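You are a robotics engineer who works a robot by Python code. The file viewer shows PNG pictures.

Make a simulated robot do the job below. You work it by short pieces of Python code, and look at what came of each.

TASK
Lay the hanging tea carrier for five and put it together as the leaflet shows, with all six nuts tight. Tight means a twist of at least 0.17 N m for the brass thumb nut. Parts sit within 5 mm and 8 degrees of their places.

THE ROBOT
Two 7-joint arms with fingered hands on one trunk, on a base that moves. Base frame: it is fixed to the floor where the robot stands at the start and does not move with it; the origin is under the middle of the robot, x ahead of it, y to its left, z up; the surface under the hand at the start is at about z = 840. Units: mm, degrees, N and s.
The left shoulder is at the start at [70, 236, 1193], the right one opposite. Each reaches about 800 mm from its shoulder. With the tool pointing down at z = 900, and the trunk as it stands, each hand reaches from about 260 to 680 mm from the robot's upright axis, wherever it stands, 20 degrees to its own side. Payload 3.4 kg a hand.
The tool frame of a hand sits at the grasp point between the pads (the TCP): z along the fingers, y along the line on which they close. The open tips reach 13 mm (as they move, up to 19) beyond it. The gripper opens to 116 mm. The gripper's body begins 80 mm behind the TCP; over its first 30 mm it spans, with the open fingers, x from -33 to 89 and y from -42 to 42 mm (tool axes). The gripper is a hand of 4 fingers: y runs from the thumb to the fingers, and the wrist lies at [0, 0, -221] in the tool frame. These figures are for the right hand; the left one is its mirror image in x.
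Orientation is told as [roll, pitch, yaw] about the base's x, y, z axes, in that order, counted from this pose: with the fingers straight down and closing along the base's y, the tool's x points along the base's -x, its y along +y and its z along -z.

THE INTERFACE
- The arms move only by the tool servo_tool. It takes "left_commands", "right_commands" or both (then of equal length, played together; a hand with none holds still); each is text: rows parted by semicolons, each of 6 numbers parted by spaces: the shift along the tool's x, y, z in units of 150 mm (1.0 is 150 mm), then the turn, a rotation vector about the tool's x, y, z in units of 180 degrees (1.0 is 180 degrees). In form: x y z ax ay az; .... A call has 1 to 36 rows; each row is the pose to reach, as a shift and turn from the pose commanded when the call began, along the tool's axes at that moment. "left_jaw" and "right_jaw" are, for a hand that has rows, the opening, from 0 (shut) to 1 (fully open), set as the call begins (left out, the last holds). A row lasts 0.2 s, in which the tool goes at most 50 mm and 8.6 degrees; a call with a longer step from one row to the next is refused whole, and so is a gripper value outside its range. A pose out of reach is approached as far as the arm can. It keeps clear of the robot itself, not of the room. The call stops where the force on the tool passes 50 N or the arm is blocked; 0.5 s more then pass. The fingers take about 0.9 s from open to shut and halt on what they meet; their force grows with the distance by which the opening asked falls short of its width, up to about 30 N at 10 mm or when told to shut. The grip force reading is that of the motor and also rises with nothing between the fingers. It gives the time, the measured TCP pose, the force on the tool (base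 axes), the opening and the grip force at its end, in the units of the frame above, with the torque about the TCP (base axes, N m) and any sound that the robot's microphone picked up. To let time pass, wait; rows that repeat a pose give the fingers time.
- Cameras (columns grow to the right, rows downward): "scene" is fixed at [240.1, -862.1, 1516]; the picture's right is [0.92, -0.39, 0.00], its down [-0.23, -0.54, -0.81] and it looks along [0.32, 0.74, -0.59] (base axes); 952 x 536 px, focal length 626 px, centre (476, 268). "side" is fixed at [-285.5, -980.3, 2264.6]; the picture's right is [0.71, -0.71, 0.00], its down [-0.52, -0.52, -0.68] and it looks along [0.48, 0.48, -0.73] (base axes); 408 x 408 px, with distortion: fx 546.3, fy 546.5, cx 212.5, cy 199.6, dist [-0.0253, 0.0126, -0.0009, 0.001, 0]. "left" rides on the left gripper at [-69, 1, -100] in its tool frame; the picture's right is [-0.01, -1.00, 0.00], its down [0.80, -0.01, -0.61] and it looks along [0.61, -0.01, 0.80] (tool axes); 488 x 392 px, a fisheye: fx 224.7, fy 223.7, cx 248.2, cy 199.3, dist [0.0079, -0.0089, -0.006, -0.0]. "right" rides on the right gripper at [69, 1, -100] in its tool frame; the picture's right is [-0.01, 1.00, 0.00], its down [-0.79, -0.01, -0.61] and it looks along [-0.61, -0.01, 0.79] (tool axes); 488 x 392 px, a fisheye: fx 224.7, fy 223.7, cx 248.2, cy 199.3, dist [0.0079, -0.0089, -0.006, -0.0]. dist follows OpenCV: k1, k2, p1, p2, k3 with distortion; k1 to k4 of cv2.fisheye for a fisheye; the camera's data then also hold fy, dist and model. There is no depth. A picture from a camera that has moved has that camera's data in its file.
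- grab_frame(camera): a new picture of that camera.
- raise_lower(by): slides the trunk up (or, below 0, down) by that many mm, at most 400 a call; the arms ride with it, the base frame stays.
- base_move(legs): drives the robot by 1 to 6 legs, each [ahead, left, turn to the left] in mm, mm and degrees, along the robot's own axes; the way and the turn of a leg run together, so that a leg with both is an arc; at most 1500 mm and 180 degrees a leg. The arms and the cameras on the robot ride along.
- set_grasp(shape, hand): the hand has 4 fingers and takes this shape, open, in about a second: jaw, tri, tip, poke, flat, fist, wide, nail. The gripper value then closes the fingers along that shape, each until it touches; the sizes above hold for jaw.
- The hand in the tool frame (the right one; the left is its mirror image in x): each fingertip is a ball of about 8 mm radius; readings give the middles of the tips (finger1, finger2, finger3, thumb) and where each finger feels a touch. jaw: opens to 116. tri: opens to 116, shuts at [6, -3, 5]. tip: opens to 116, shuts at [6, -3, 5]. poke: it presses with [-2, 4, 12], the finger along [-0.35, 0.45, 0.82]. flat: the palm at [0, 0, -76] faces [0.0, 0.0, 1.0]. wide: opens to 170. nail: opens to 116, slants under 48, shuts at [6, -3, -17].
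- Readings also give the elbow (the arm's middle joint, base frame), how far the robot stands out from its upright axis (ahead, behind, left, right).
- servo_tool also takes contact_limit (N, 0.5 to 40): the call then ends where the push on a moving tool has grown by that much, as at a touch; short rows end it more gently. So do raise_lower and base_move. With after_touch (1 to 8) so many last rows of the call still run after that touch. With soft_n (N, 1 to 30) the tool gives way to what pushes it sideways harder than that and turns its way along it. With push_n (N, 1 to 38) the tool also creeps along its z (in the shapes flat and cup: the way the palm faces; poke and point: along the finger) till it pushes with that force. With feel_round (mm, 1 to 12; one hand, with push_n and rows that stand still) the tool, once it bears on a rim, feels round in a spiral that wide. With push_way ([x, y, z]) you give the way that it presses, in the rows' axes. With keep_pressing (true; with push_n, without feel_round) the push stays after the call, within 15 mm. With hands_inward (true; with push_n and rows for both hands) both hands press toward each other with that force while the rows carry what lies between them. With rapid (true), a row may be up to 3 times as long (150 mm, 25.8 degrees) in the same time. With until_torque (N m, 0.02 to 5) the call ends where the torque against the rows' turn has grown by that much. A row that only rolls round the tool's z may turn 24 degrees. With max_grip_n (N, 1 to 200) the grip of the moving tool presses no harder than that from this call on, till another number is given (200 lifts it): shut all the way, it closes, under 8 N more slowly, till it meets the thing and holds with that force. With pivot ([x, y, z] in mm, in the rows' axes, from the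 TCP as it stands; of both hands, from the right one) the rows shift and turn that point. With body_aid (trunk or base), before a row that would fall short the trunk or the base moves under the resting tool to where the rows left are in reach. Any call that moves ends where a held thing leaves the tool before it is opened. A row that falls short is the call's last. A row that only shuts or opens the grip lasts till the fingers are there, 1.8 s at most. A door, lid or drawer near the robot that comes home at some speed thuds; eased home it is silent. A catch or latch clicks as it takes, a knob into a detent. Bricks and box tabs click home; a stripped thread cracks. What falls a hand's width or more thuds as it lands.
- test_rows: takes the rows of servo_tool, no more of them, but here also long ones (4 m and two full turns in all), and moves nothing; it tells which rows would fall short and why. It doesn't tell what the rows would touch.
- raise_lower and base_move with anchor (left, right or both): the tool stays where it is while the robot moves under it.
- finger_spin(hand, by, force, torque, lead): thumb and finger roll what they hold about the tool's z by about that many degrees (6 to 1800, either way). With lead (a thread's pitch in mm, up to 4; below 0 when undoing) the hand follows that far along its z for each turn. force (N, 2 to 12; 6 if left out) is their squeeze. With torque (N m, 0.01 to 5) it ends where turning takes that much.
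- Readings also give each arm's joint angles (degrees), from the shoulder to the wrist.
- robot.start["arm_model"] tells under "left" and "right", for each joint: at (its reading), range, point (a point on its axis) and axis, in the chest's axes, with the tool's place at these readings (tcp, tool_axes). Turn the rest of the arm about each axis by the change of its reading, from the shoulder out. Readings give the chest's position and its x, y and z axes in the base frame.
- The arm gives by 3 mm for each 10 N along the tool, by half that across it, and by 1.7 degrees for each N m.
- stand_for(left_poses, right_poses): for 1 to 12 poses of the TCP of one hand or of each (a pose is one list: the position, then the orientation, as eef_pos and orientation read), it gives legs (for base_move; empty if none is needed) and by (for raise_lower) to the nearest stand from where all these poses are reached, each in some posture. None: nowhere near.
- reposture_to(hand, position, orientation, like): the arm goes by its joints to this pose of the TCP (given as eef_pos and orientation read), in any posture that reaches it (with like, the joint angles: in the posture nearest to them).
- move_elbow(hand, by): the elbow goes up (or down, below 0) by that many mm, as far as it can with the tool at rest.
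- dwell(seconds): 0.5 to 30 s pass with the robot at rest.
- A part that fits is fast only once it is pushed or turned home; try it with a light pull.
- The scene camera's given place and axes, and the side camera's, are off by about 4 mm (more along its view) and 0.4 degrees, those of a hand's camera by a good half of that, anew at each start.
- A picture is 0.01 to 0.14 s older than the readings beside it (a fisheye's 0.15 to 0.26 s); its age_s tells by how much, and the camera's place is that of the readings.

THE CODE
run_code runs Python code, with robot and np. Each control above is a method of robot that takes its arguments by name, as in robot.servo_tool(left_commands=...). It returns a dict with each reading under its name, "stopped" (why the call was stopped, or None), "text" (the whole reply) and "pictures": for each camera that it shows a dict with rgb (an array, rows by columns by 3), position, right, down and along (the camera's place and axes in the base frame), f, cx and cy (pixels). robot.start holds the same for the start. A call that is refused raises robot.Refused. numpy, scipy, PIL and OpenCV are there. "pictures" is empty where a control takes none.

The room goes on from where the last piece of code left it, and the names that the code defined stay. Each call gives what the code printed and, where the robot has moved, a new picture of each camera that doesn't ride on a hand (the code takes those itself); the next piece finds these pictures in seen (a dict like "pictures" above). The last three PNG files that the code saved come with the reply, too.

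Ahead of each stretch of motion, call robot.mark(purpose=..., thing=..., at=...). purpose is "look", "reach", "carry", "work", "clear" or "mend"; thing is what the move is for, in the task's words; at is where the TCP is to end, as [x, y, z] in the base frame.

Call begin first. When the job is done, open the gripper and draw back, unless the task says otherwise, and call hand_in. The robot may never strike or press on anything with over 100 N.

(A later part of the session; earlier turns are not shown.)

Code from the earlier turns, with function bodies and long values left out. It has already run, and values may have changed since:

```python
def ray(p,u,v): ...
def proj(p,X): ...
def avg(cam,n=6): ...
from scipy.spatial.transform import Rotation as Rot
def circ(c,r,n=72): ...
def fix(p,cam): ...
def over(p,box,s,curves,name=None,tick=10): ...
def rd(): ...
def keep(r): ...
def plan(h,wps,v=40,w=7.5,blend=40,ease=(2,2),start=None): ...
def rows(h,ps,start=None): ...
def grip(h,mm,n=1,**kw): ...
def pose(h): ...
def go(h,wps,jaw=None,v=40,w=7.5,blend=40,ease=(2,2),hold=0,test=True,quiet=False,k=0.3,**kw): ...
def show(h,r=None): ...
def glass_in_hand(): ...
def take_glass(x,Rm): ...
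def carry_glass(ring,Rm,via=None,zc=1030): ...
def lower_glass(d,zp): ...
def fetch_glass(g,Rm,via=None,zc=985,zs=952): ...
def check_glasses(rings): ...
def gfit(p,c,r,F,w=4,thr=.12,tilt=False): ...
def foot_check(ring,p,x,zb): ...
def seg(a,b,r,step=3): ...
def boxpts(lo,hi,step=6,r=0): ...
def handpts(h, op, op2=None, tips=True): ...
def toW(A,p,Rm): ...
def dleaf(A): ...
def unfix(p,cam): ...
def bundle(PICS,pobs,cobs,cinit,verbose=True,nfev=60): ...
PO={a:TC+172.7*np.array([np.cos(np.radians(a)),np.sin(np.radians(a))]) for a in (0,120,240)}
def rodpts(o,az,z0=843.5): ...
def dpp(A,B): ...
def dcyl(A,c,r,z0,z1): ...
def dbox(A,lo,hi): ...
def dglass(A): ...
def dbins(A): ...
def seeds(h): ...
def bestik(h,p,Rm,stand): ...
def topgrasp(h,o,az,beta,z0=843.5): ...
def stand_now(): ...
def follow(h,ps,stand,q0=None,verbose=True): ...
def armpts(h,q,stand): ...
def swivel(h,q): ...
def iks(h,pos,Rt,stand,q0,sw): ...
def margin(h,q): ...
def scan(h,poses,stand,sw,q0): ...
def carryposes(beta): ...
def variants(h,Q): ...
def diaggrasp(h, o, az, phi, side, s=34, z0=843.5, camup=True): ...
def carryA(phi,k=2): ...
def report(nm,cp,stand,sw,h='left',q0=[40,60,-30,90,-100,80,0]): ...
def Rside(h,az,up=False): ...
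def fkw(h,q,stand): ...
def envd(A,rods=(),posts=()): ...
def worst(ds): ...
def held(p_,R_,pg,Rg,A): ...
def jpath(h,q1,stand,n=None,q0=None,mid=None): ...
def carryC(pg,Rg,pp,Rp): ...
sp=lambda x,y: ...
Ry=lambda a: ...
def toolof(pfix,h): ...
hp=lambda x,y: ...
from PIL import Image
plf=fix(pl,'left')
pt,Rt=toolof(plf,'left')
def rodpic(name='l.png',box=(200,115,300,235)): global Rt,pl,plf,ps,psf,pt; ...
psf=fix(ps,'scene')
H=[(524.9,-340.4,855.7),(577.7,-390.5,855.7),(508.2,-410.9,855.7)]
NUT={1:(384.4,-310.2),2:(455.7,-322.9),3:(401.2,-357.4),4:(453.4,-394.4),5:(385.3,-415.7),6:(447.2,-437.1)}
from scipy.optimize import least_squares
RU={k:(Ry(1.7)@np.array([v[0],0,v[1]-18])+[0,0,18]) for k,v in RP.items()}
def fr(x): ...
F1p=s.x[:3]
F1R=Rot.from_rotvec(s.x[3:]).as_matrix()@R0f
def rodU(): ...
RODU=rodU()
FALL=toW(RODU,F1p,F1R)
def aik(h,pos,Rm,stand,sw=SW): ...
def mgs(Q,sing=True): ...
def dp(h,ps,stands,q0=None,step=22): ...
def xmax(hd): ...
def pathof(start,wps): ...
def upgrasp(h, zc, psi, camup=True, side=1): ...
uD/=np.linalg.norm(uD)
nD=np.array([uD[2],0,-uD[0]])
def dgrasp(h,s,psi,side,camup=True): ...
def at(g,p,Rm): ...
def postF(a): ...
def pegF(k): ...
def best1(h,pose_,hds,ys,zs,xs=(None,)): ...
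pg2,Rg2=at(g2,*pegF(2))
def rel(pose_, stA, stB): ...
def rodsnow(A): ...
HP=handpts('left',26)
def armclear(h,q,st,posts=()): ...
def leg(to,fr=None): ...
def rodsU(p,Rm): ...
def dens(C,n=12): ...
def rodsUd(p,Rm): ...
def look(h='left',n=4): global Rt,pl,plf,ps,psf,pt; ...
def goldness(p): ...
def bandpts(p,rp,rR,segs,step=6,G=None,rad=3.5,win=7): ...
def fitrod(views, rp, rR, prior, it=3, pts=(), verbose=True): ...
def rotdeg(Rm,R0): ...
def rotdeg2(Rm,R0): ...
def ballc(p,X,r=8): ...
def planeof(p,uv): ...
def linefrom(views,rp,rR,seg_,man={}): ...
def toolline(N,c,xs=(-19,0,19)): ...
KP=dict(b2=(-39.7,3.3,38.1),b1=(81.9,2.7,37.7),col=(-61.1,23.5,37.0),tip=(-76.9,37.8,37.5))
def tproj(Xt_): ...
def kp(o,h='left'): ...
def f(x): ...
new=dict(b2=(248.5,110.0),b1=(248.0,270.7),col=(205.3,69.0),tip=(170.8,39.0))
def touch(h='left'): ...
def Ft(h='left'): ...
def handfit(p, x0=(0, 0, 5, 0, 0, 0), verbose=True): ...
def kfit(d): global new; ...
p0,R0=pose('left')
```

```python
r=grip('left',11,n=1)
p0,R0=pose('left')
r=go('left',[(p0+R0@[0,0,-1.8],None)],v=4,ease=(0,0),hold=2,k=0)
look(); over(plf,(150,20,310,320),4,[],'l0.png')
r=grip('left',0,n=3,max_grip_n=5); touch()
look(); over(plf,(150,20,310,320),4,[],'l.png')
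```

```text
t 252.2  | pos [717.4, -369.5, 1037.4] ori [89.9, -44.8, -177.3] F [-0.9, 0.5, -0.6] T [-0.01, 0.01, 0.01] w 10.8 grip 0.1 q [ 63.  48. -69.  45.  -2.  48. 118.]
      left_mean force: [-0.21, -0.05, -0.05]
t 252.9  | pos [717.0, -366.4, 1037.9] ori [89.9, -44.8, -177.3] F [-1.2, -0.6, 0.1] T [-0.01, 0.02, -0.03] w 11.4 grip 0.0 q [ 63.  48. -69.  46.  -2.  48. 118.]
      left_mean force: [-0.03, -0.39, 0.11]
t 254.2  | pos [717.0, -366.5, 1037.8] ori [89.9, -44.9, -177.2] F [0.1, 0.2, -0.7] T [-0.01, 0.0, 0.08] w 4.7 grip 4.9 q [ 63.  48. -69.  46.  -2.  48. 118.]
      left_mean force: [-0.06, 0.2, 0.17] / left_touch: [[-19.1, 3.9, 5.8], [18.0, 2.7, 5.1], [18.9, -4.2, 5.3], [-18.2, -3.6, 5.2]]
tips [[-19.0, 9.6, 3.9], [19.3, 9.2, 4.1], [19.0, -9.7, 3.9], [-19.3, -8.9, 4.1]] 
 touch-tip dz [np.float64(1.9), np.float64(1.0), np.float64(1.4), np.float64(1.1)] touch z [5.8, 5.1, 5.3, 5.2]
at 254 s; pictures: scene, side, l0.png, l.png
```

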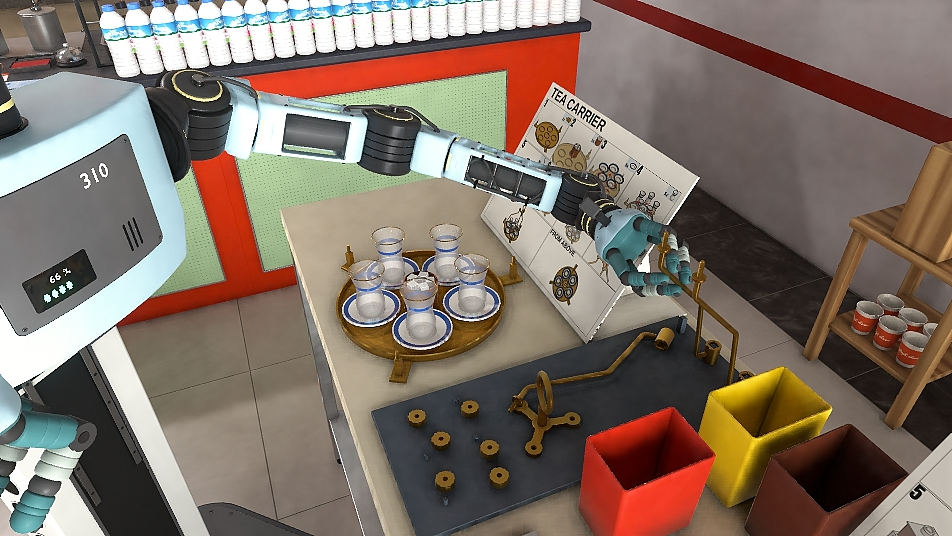

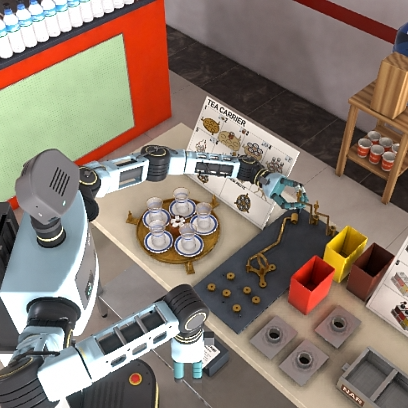

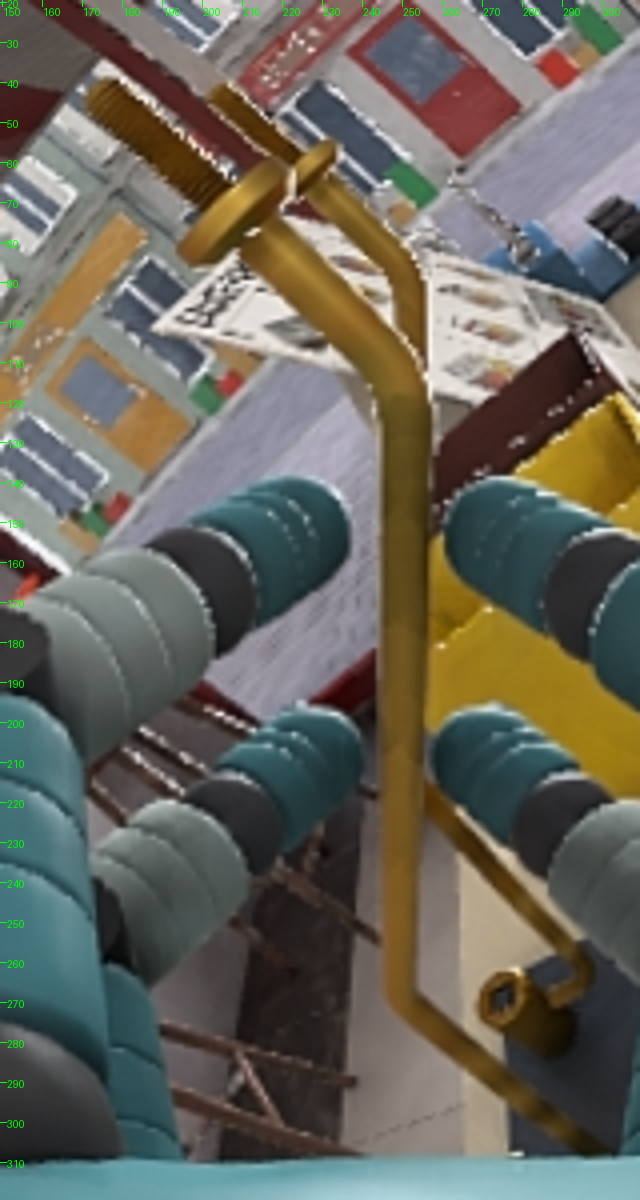

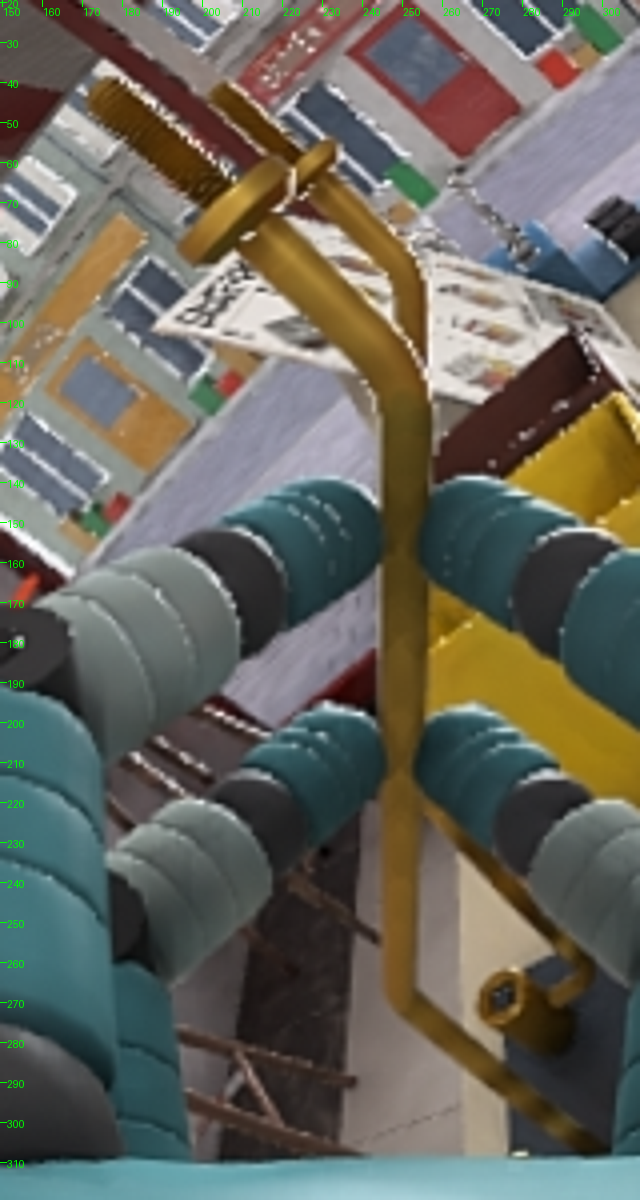

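```python
robot.mark(purpose='carry',thing='rod',at=[717,-366,1048])
def FT(h='left'):
    r=rd(); return 'F',r.get(h+'_mean force',r[h+'_ft_force']),'T',r[h+'_wrist_torque']
p0,R0=pose('left')
r=go('left',[(p0+[0,0,10],Ry(-3)@R0)],v=4,w=1.2,ease=(1,1),hold=5,k=0,max_grip_n=7.5,contact_limit=8); touch()
look()
over(plf,(150,20,310,320),4,[],'l.png')
over(psf,(640,210,740,380),5,rodsUd(pegF(2)[0]+[0,0,10],pegF(2)[1]),'s.png')
```

```text
t 256.2  | pos [715.8, -366.5, 1046.6] ori [89.8, -42.0, -176.7] F [-1.1, 0.3, -1.6] T [0.0, 0.12, 0.02] w 6.2 grip 8.2 q [ 63.  50. -68.  49.  -3.  46. 117.]
      left_mean force: [-0.21, 0.05, -1.19] / left_touch: [[-18.8, 4.8, 4.2], [18.2, 1.8, 5.0], [18.8, -5.0, 4.4], [-18.6, -3.3, 3.7]]
tips [[-18.1, 9.1, 3.8], [18.9, 8.3, 3.1], [18.7, -10.8, 5.3], [-19.3, -8.9, 4.1]] 
 touch-tip dz [np.float64(0.4), np.float64(1.9), np.float64(-0.9), np.float64(-0.4)] touch z [4.2, 5.0, 4.4, 3.7]
at 256 s; pictures: scene, side, l.png, s.png
```

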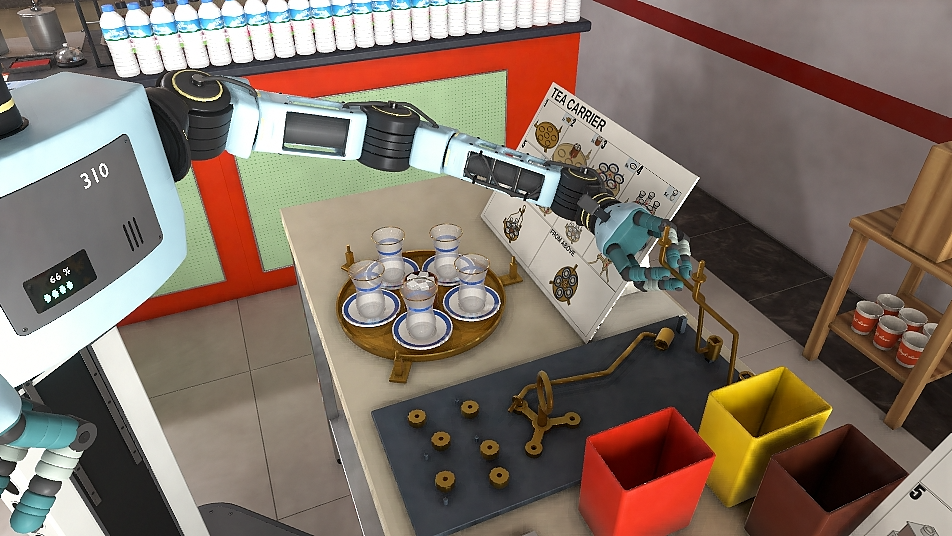

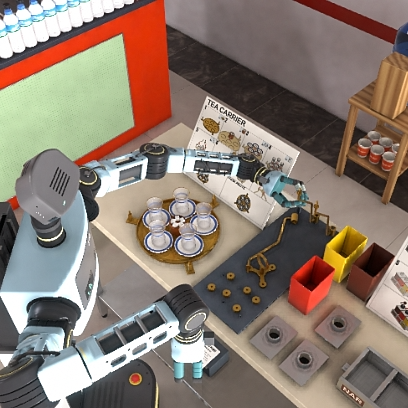

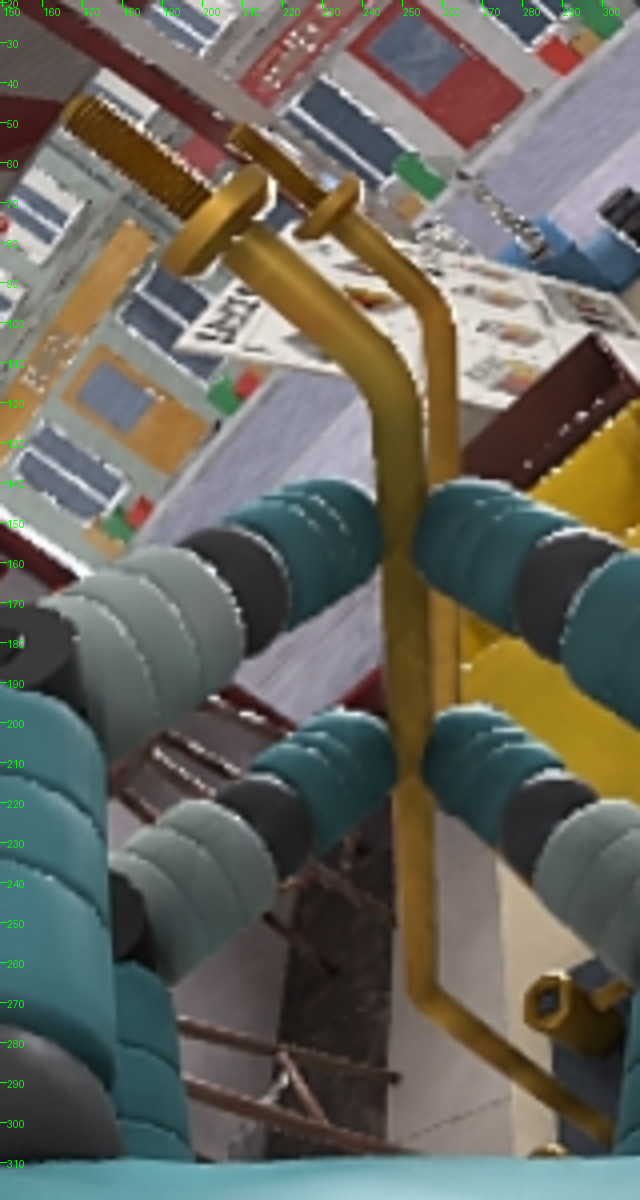

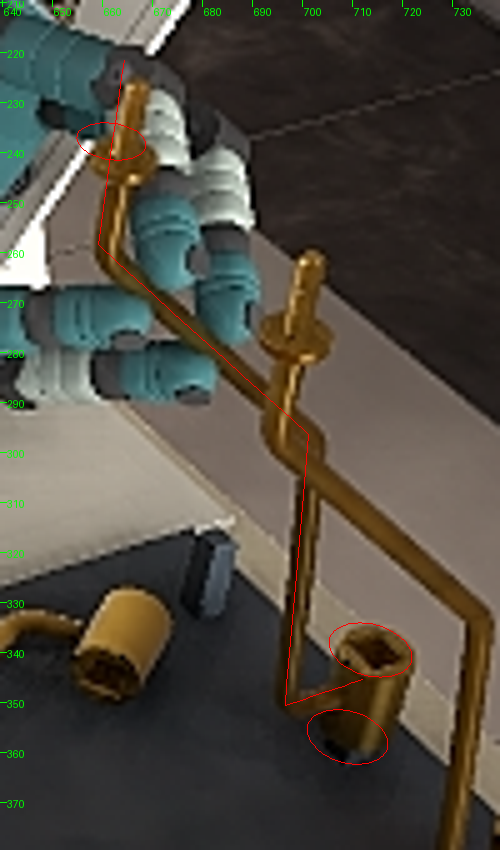

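```python
p0,R0=pose('left')
r=go('left',[(p0+[0,0,36],None)],v=5,ease=(1,2),hold=4,k=0,contact_limit=4); touch()
look()
over(plf,(150,20,310,320),4,[],'l.png')
over(psf,(640,180,740,380),5,rodsUd(pegF(2)[0]+[0,0,46],pegF(2)[1]),'s.png')
```

```text
t 259.0  | pos [716.7, -367.1, 1083.0] ori [89.9, -42.0, -176.7] F [0.2, 0.7, -1.6] T [-0.01, 0.08, 0.01] w 6.1 grip 7.8 q [ 67.  53. -70.  53.  -5.  44. 122.]
      left_mean force: [0.03, 0.1, -1.56] / left_touch: [[-19.2, 4.3, 4.1], [18.2, 2.3, 4.5], [18.9, -4.5, 4.8], [-18.6, -3.1, 4.8]]
tips [[-18.1, 9.1, 3.8], [18.9, 8.3, 3.1], [19.0, -10.1, 3.8], [-19.3, -8.9, 4.1]] 
 touch-tip dz [np.float64(0.3), np.float64(1.4), np.float64(1.0), np.float64(0.7)] touch z [4.1, 4.5, 4.8, 4.8]
at 259 s; pictures: scene, side, l.png, s.png
```

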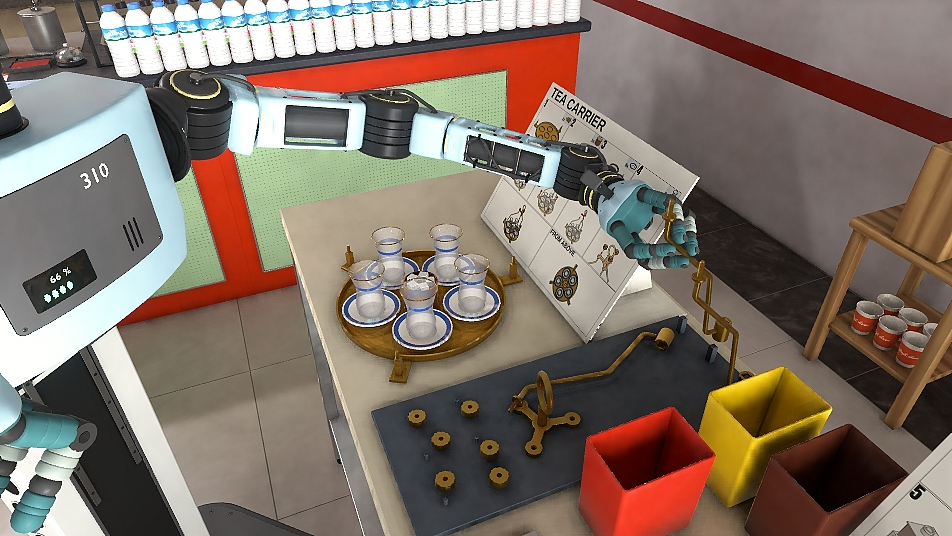

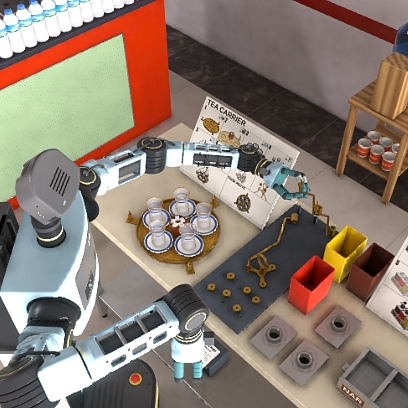

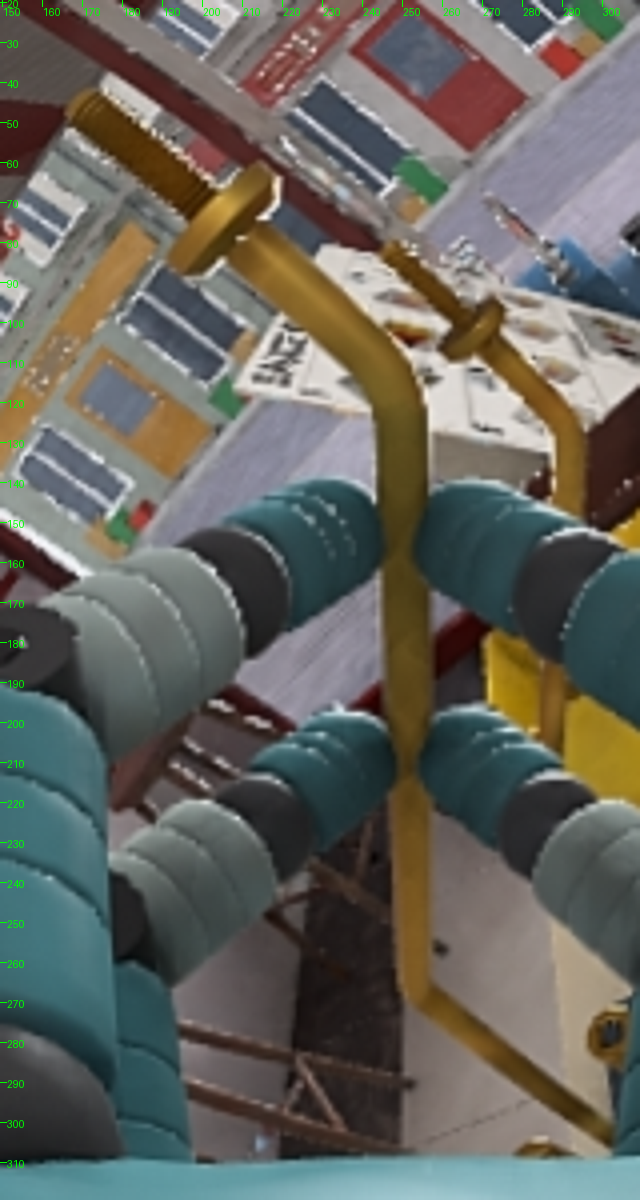

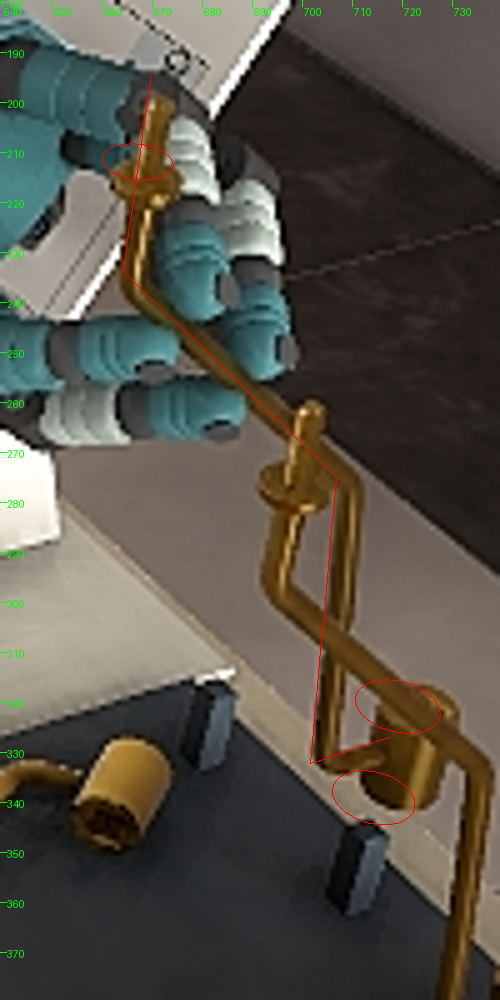

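```python
def fitkp(o,rp,rR,prior=None,free=True):
    # o: list of (picture, model point, u, v, sigma)
    def g(x):
        Rm=Rot.from_rotvec(x[3:6]).as_matrix()@rR; p=rp+x[:3]
        e=[(proj(pic,(p+Rm@X)[None])[0]-[u,v])/sg for pic,X,u,v,sg in o]
        if prior: e.append(prior(p,Rm))
        return np.concatenate(e)
    s=least_squares(g,np.zeros(6),x_scale=[1,1,1,.01,.01,.01]); print('res',s.fun.round(1))
    return rp+s.x[:3],Rot.from_rotvec(s.x[3:6]).as_matrix()@rR
over(psf,(655,190,740,350),7,[],'s.png')
over(plf,(150,20,330,320),4,[],'l.png')
print(pt,rotdeg(Rt,Rg2))
```

```text
[ 716.58505012 -365.7982664  1083.08805512] [0.02 2.13 3.46]
at 259 s; pictures: s.png, l.png
```

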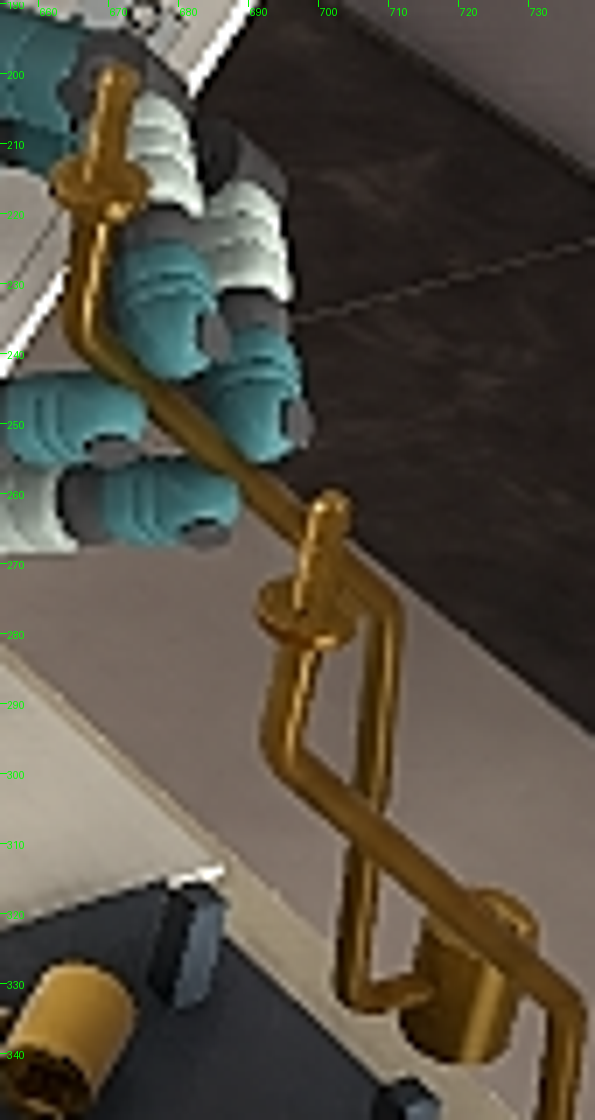

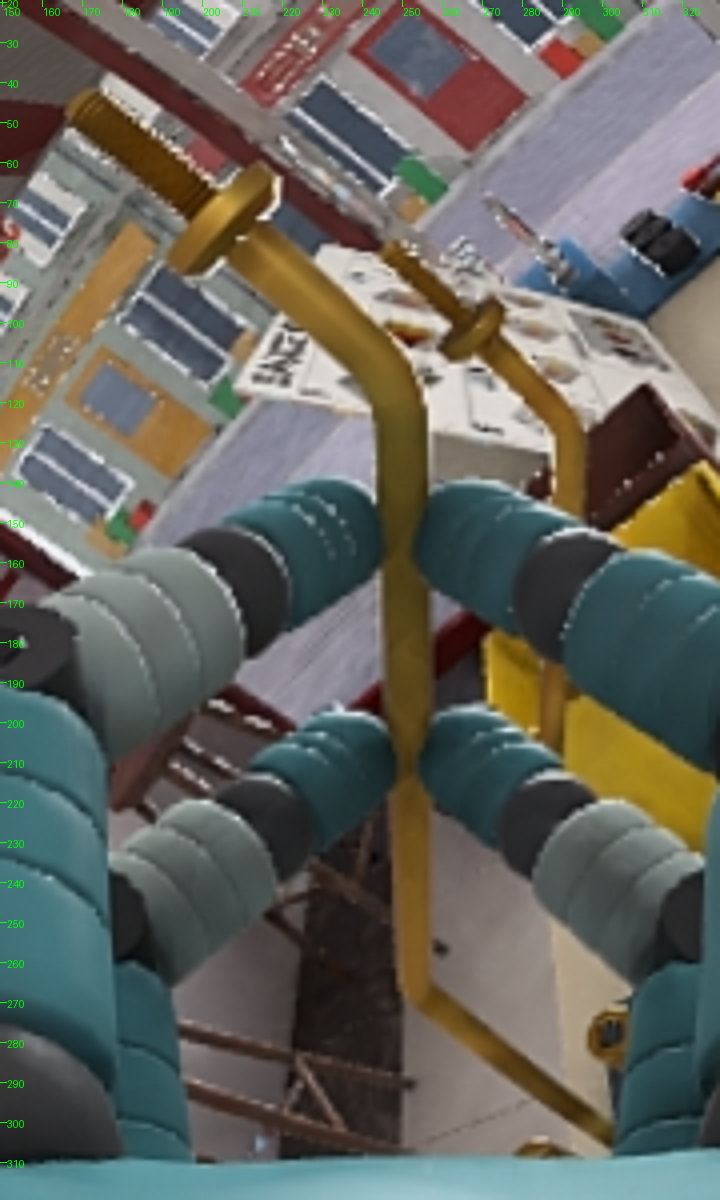

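```python
rest=dict(tip=(662.6,229.6),col=(660.3,244.3),b2=(657.3,265.2),b1=(699.3,302.3),low=(695.2,355),sock=(712.3,344.6))
W_={}
for k,uv in rest.items():
    o,d=ray(psf,*uv); W_[k]=o+d*(-366-o[1])/d[1]
print({k:(v-[826.3,-366,843.5]).round(1).tolist() for k,v in W_.items()})
lean=np.degrees(np.arctan2(W_['b2'][0]-W_['tip'][0],W_['tip'][2]-W_['b2'][2])); print('lean by top',lean)
RM={k:Ry(1.5)@(v-[826.3,-366,843.5]-[0,0,18])+[0,0,18] for k,v in W_.items()}; print({k:v.round(1).tolist() for k,v in RM.items()})
def gprior(h_pt,h_Rt,za=4.5,sg=1.3):
    def pr(p,Rm):
        a=h_Rt.T@(p+Rm@RM['b2']-h_pt); b=h_Rt.T@(p+Rm@RM['b1']-h_pt); d=(b-a)/(b[0]-a[0]); m=a-d*a[0]
        return np.array([(m[1]+0.4)/sg,(m[2]-za)/sg,(d[2]*38)/0.7])
    return pr
now=dict(tip=(671.3,200),col=(668.8,216),b2=(667,237.3),b1=(709.5,276.3),low=(705,332.3),sock=(723,321.3))
o=[(psf,RM[k],*uv,0.35) for k,uv in now.items()]
rp,rR=fitkp(o,pegF(2)[0]+[0,0,46],pegF(2)[1],gprior(pt,Rt)); print(rp,rotdeg(rR,np.eye(3)))
hk=dict(tip=(170.5,46.3),col=(205.3,73.8),b2=(248.3,114),b1=(253,268))
print({k:(proj(plf,(rp+rR@RM[k])[None])[0]-uv).round(1) for k,uv in hk.items()},{k:(Rt.T@(rp+rR@v-pt)).round(1) for k,v in RM.items()})
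rp2,rR2=fitkp(o+[(plf,RM[k],*uv,2) for k,uv in hk.items()],rp,rR,gprior(pt,Rt)); print(rp2,rotdeg(rR2,np.eye(3)))
```

```text
{'tip': [-137.5, 0.0, 270.4], 'col': [-136.5, -0.0, 249.1], 'b2': [-134.5, 0.0, 217.5], 'b1': [-48.4, 0.0, 130.8], 'low': [-29.1, 0.0, 24.8], 'sock': [-0.5, 0.0, 35.1]}
lean by top 3.1800203948487575
{'tip': [-130.8, 0.0, 273.9], 'col': [-130.4, -0.0, 252.6], 'b2': [-129.3, 0.0, 221.0], 'b1': [-45.4, 0.0, 132.0], 'low': [-28.9, 0.0, 25.6], 'sock': [-0.1, 0.0, 35.1]}
res [ 0.6 -0.5  1.3 -1.3 -1.9  1.5 -0.4  1.1  1.3 -0.3 -0.8 -0.7 -1.  -0.2
  1.3]
[ 832.20394073 -367.86758965  889.16038264] [-0.03 -2.65  1.2 ]
{'tip': array([-2.8,  8.9]), 'col': array([-3.1, 10.6]), 'b2': array([ 2.9, 16.8]), 'b1': array([1.5, 6.5])} {'tip': array([-69.9,  36.4,   3.3]), 'col': array([-54.7,  21.5,   3.4]), 'b2': array([-31.7,  -0.4,   3.5]), 'b1': array([90.4, -5.3,  6.4]), 'low': array([176.7, -69.8,   7.3]), 'sock': array([190.6, -42.9,   8.1])}
res [ 0.7 -0.9  1.3 -1.5 -2.1  1.6 -0.2  0.9  1.1 -0.2 -0.7 -1.  -0.1 -0.8
 -0.8 -0.5  1.6  2.4  0.8  0.1 -1.2  2.6  1. ]
[ 828.97415625 -370.4399366   892.60476355] [ 0.23 -2.76  1.31]
at 259 s; pictures: none, as the robot has not moved
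```

```python
BIAS=np.array([2.6,2.7,-2.3])
p0,R0=pose('left'); hp=Rt.T@(rp2-pt); hR=Rt.T@Rot.from_rotvec(np.radians([0.1,-2.7,1.25])).as_matrix()
def handfor(p,Rm): 
    Rh=Rm@hR.T; return p-BIAS-Rh@hp,Rh
def rodof(ph,Rh): return ph+Rh@hp+BIAS,Rh@hR
I3=np.eye(3); print(p0,pt,rotdeg(R0,Rt))
w1=handfor(np.array([668,-352,915.]),I3); w2=handfor(np.array([649.9,-120,915.]),I3); w3=handfor(np.array([649.9,-56.2,901.]),I3)
wp=[(*w1,70),(*w2,40),w3]
ps_=plan('left',wp,v=24,w=2,ease=(4,4)); print(len(ps_))
print(robot.test_rows(left_commands=rows('left',ps_))['text'])
print(worst([dict(envd(toW(RODU,*rodof(a,b)),rods=(3,)),fall=dpp(toW(RODU,*rodof(a,b)),FALL)) for a,b in ps_]))
print(worst([envd(toW(HP,a,b)) for a,b in ps_]))
st=stand_now(); fo=follow('left',ps_,st)
```

```text
[ 717.30421692 -367.43397422 1084.39981084] [ 716.58505012 -365.7982664  1083.08805512] [-0.08 -0.32 -0.01]
23
every row is in reach
left fingertips at the last pose, as now bent (base frame): [[537.0, -56.0, 1119.0], [563.0, -54.0, 1091.0], [551.0, -55.0, 1079.0], [524.0, -56.0, 1106.0]]
{'leaf': 46, 'glass': 44, 'bins': 115, 'table': 42, 'spider': 93, 'rod3': 46, 'fall': 42}
{'leaf': 45, 'glass': 105, 'bins': 135, 'table': 181, 'spider': 125}
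    [ 66.  53. -70.  54.  -5.  44. 121.] 0.0
    [ 62.  61. -68.  72.  -2.  35. 121.] 0.0
    [ 56.  72. -65.  95.   4.  23. 118.] 0.0
    [ 47.  86. -60. 110.  21.  22. 105.] 0.0
    [ 46. 100. -66. 116.  32.  33.  95.] 0.0
    [ 46. 112. -72. 117.  35.  46.  93.] 0.0
    [ 45. 120. -79. 114.  34.  59.  93.] 0.0
    [ 45. 122. -84. 110.  33.  66.  92.] 0.0
    [ 45. 123. -85. 110.  33.  67.  92.] 0.0
at 259 s; pictures: scene, side
```

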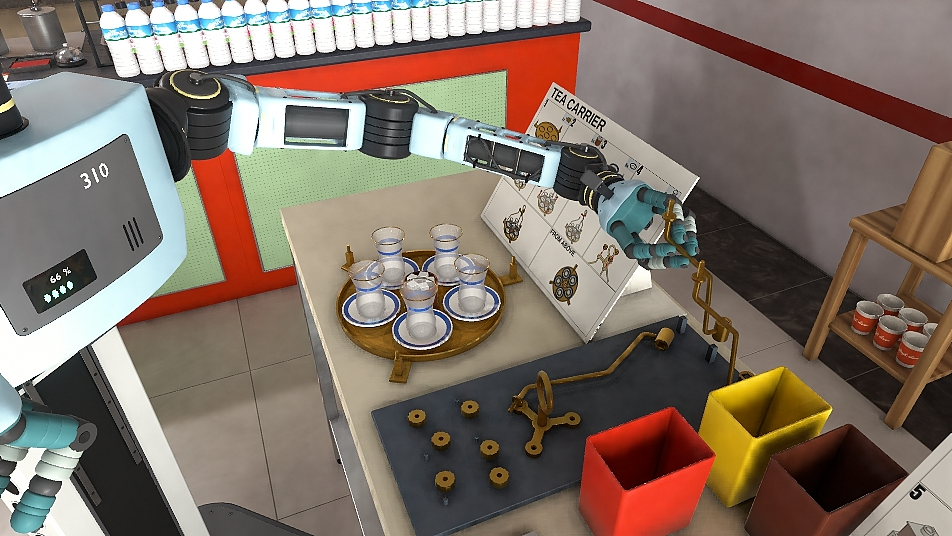

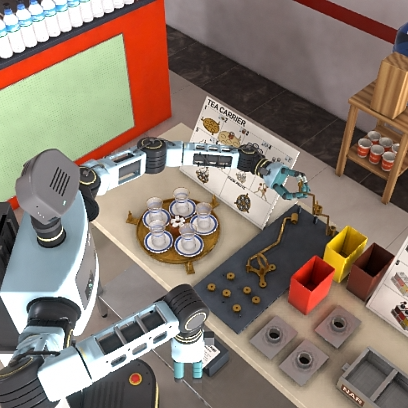

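```python
robot.mark(purpose='carry',thing='rod',at=(w3[0]-[0,0,57]).round().tolist())
psA=psf
r=go('left',wp,v=18,w=2,ease=(4,4),hold=2); touch()
look(); print(pt,pose('left')[0])
over(plf,(0,0,488,392),2,[circ((*PO[0],874),8)],'l.png',tick=50)
over(psf,(420,100,560,300),5,rodsUd(*rodof(pt,Rt)),'s.png')
```

```text
t 261.9 STOP:stopped in row 13 (left hand): the held thing left the tool; the commanded pose is now the measured one | pos [577.2, -331.1, 1109.2] ori [89.5, -43.9, -177.4] F [0.5, -0.3, -0.9] T [-0.04, -0.02, -0.01] w 0.0 grip 7.8 q [ 49.  79. -59. 105.  10.  20. 113.]
no touch; tips [[-18.8, 6.0, 5.2], [18.4, 7.1, 4.8], [18.8, -7.3, 5.4], [-19.5, -7.2, 4.9]]
[ 578.17896228 -328.98772201 1107.66811052] [ 577.2 -331.1 1109.2]
at 262 s; pictures: scene, side, l.png, s.png
```

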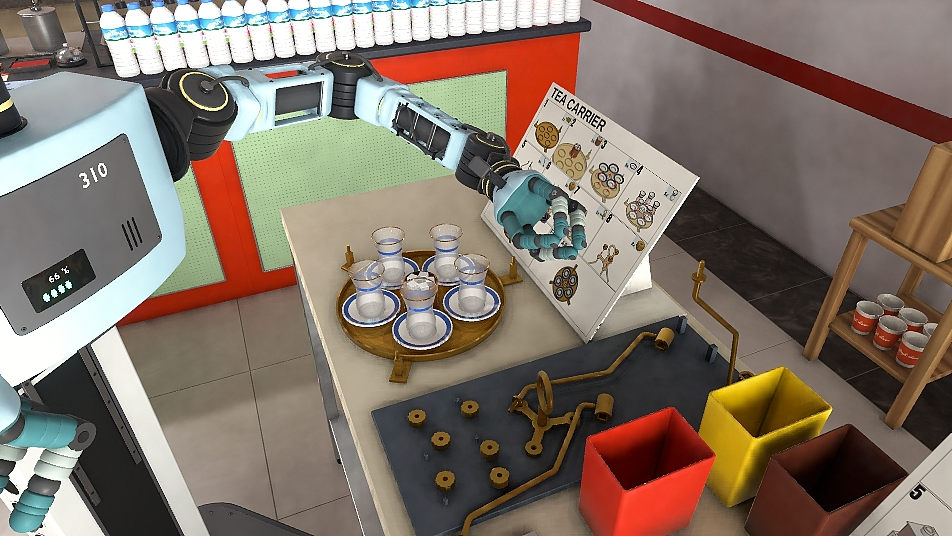

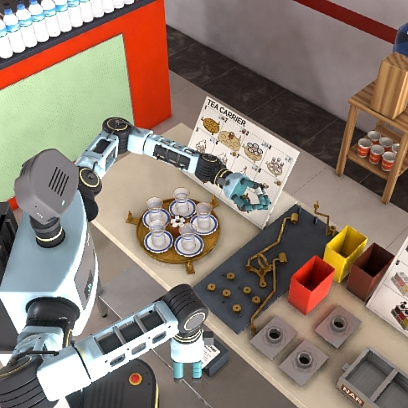

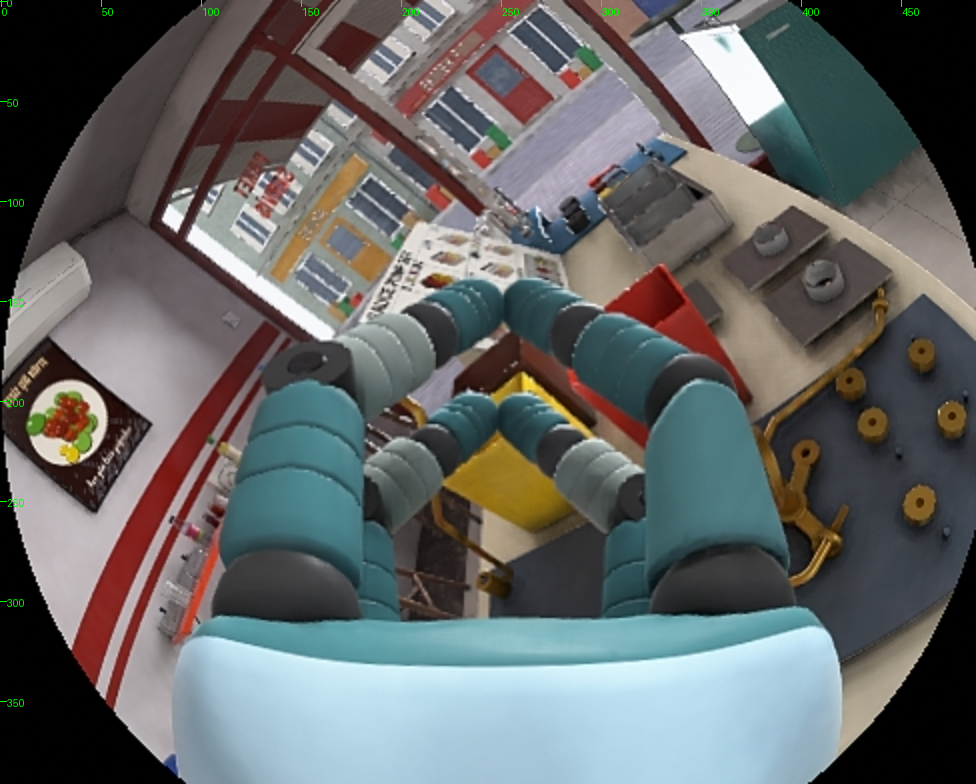

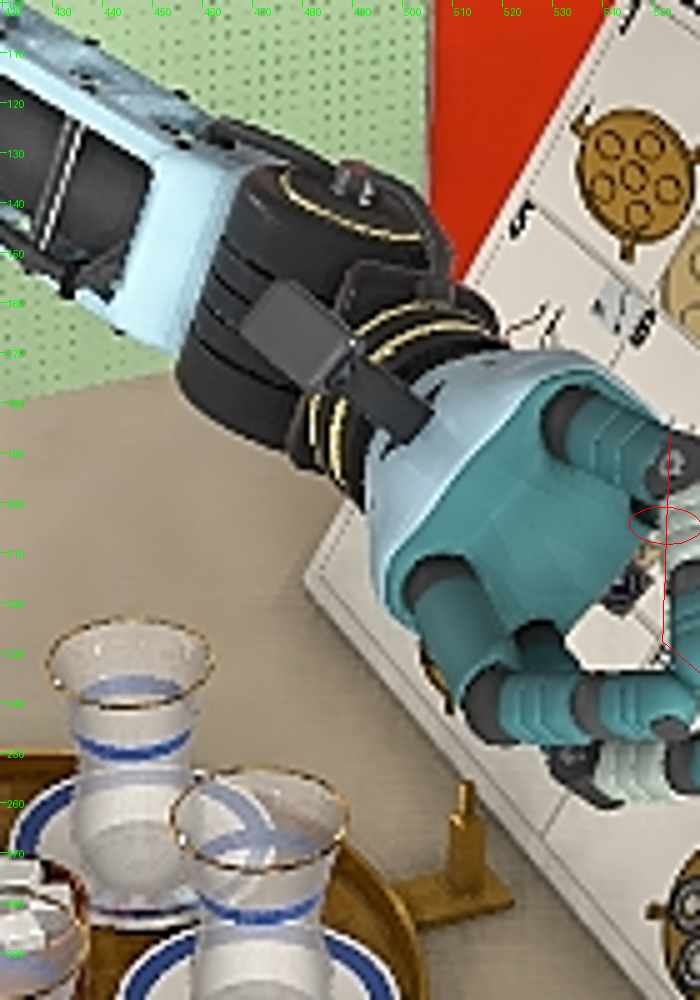

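```python
ps=avg('scene',8); psf=fix(ps,'scene'); pd_=avg('side',8); pdf=fix(pd_,'side')
cur=[circ(h,4) for h in H]+[circ((*n,864),12) for n in NUT.values()]+rodsUd(F1p,F1R)[:1]
over(psf,(395,360,640,536),5,cur,'s.png')
over(pdf,(200,235,320,365),8,cur,'d.png')
over(plf,(350,110,488,320),5,cur,'l.png')
```

```text
at 262 s; pictures: s.png, d.png, l.png
```

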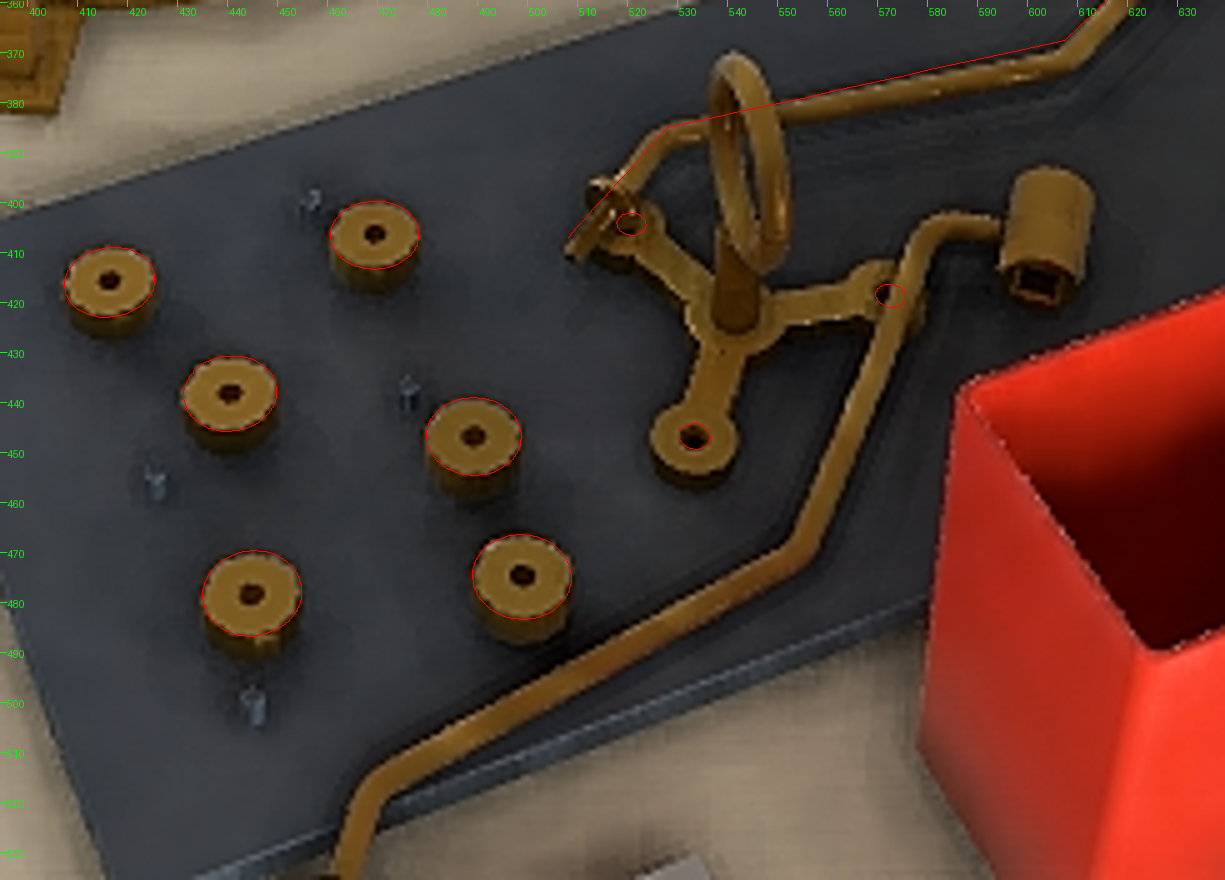

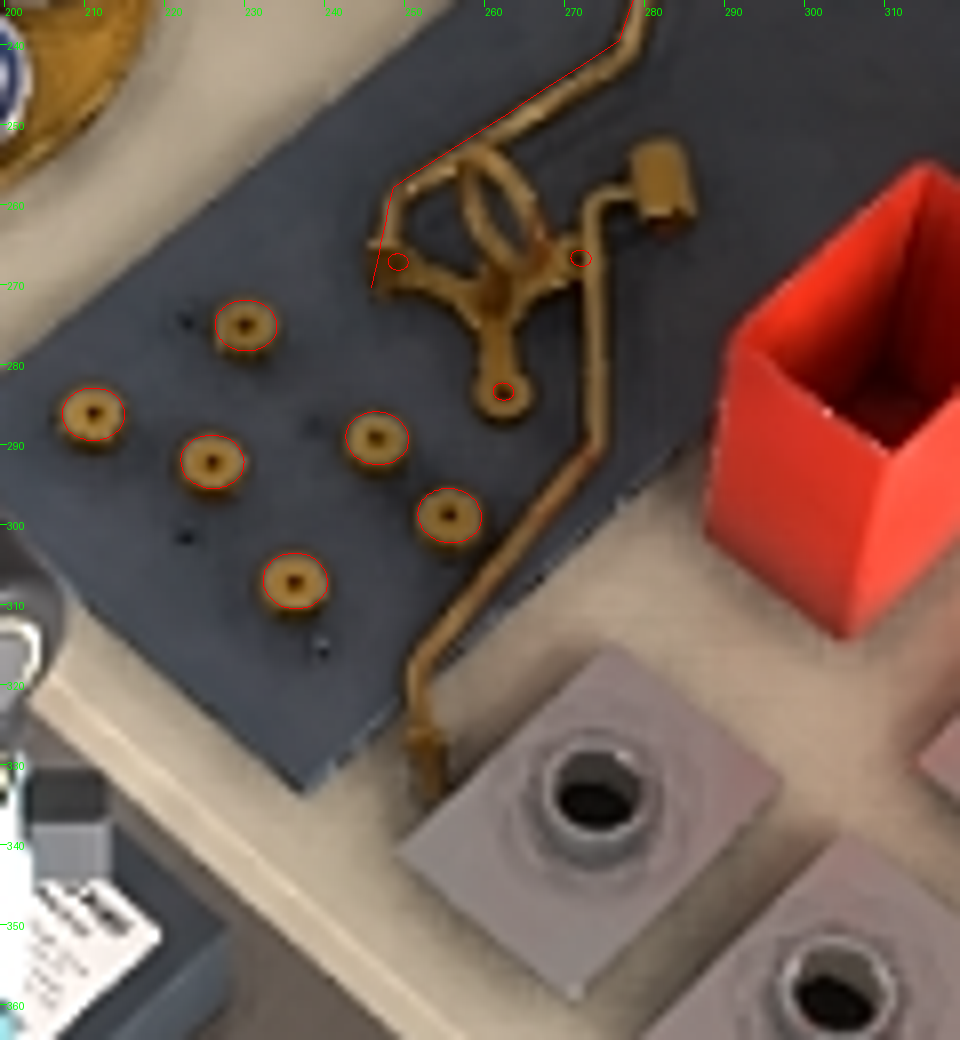

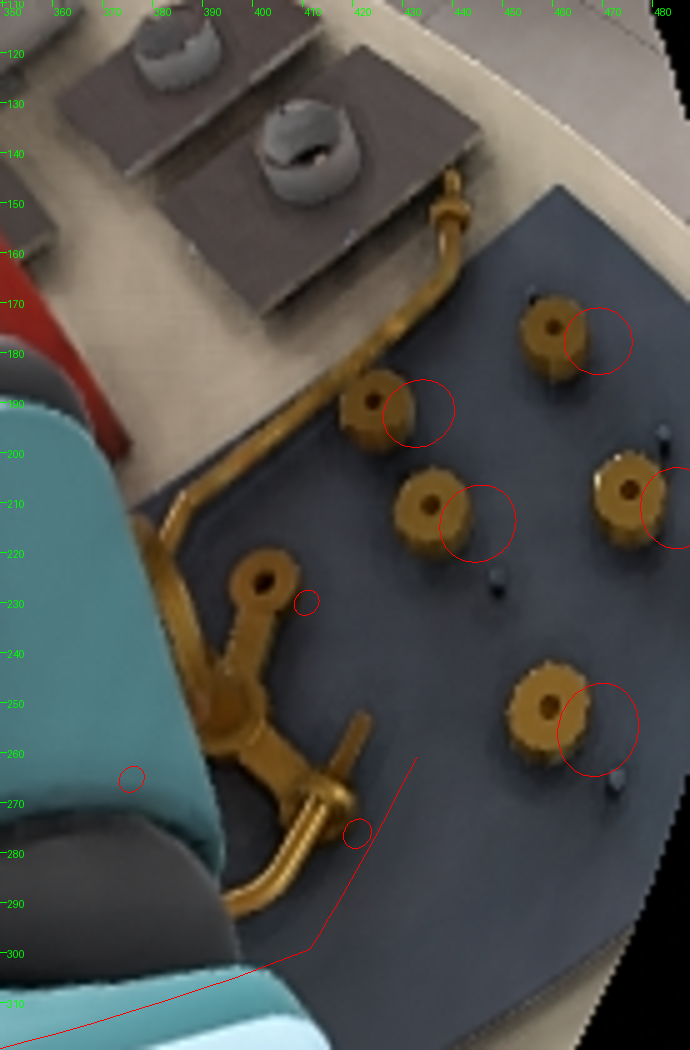

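```python
robot.mark(purpose='mend',thing='rod',at=[63,-565,1175])
r=keep(robot.set_grasp(shape='flat',hand='right')); show('right'); print(r['right_fingertips'])
r=keep(robot.dwell(seconds=0.5)); a=avg('right',2); print(r['right_fingertips'])
r=grip('right',0,n=4,max_grip_n=10); print(r['right_fingertips']); b=avg('right',2)
Image.fromarray(np.hstack([a['rgb'],b['rgb']])).resize((1464,588),Image.LANCZOS).save('r.png')
```

```text
t 262.8  | pos [62.7, -565.4, 1175.1] ori [0.0, 0.1, -44.4] F [0.5, 0.2, 0.6] T [0.01, 0.0, -0.03] w 0.0 grip 0.1 q [ -5. 133.  26. 112. -44.  88. 123.]
[[19.2, 31.2, 15.2], [-18.6, 12.3, 13.5], [-18.9, -10.8, 13.2], [19.0, 21.2, 2.5]]
[[19.2, 31.2, 15.2], [-19.1, 10.2, 13.0], [-19.5, -10.1, 13.5], [18.8, 19.5, 2.1]]
t 264.4  | pos [62.9, -565.6, 1175.0] ori [0.0, 0.1, -44.4] F [0.2, 1.2, 1.1] T [-0.02, 0.01, -0.01] w 0.0 grip 0.1 q [ -5. 133.  26. 112. -44.  88. 123.]
      right_mean force: [-0.22, -0.31, 0.15]
[[19.2, 31.2, 15.2], [-19.1, 10.2, 13.0], [-19.5, -10.1, 13.5], [19.4, 21.5, 2.3]]
at 264 s; pictures: scene, side, r.png
```

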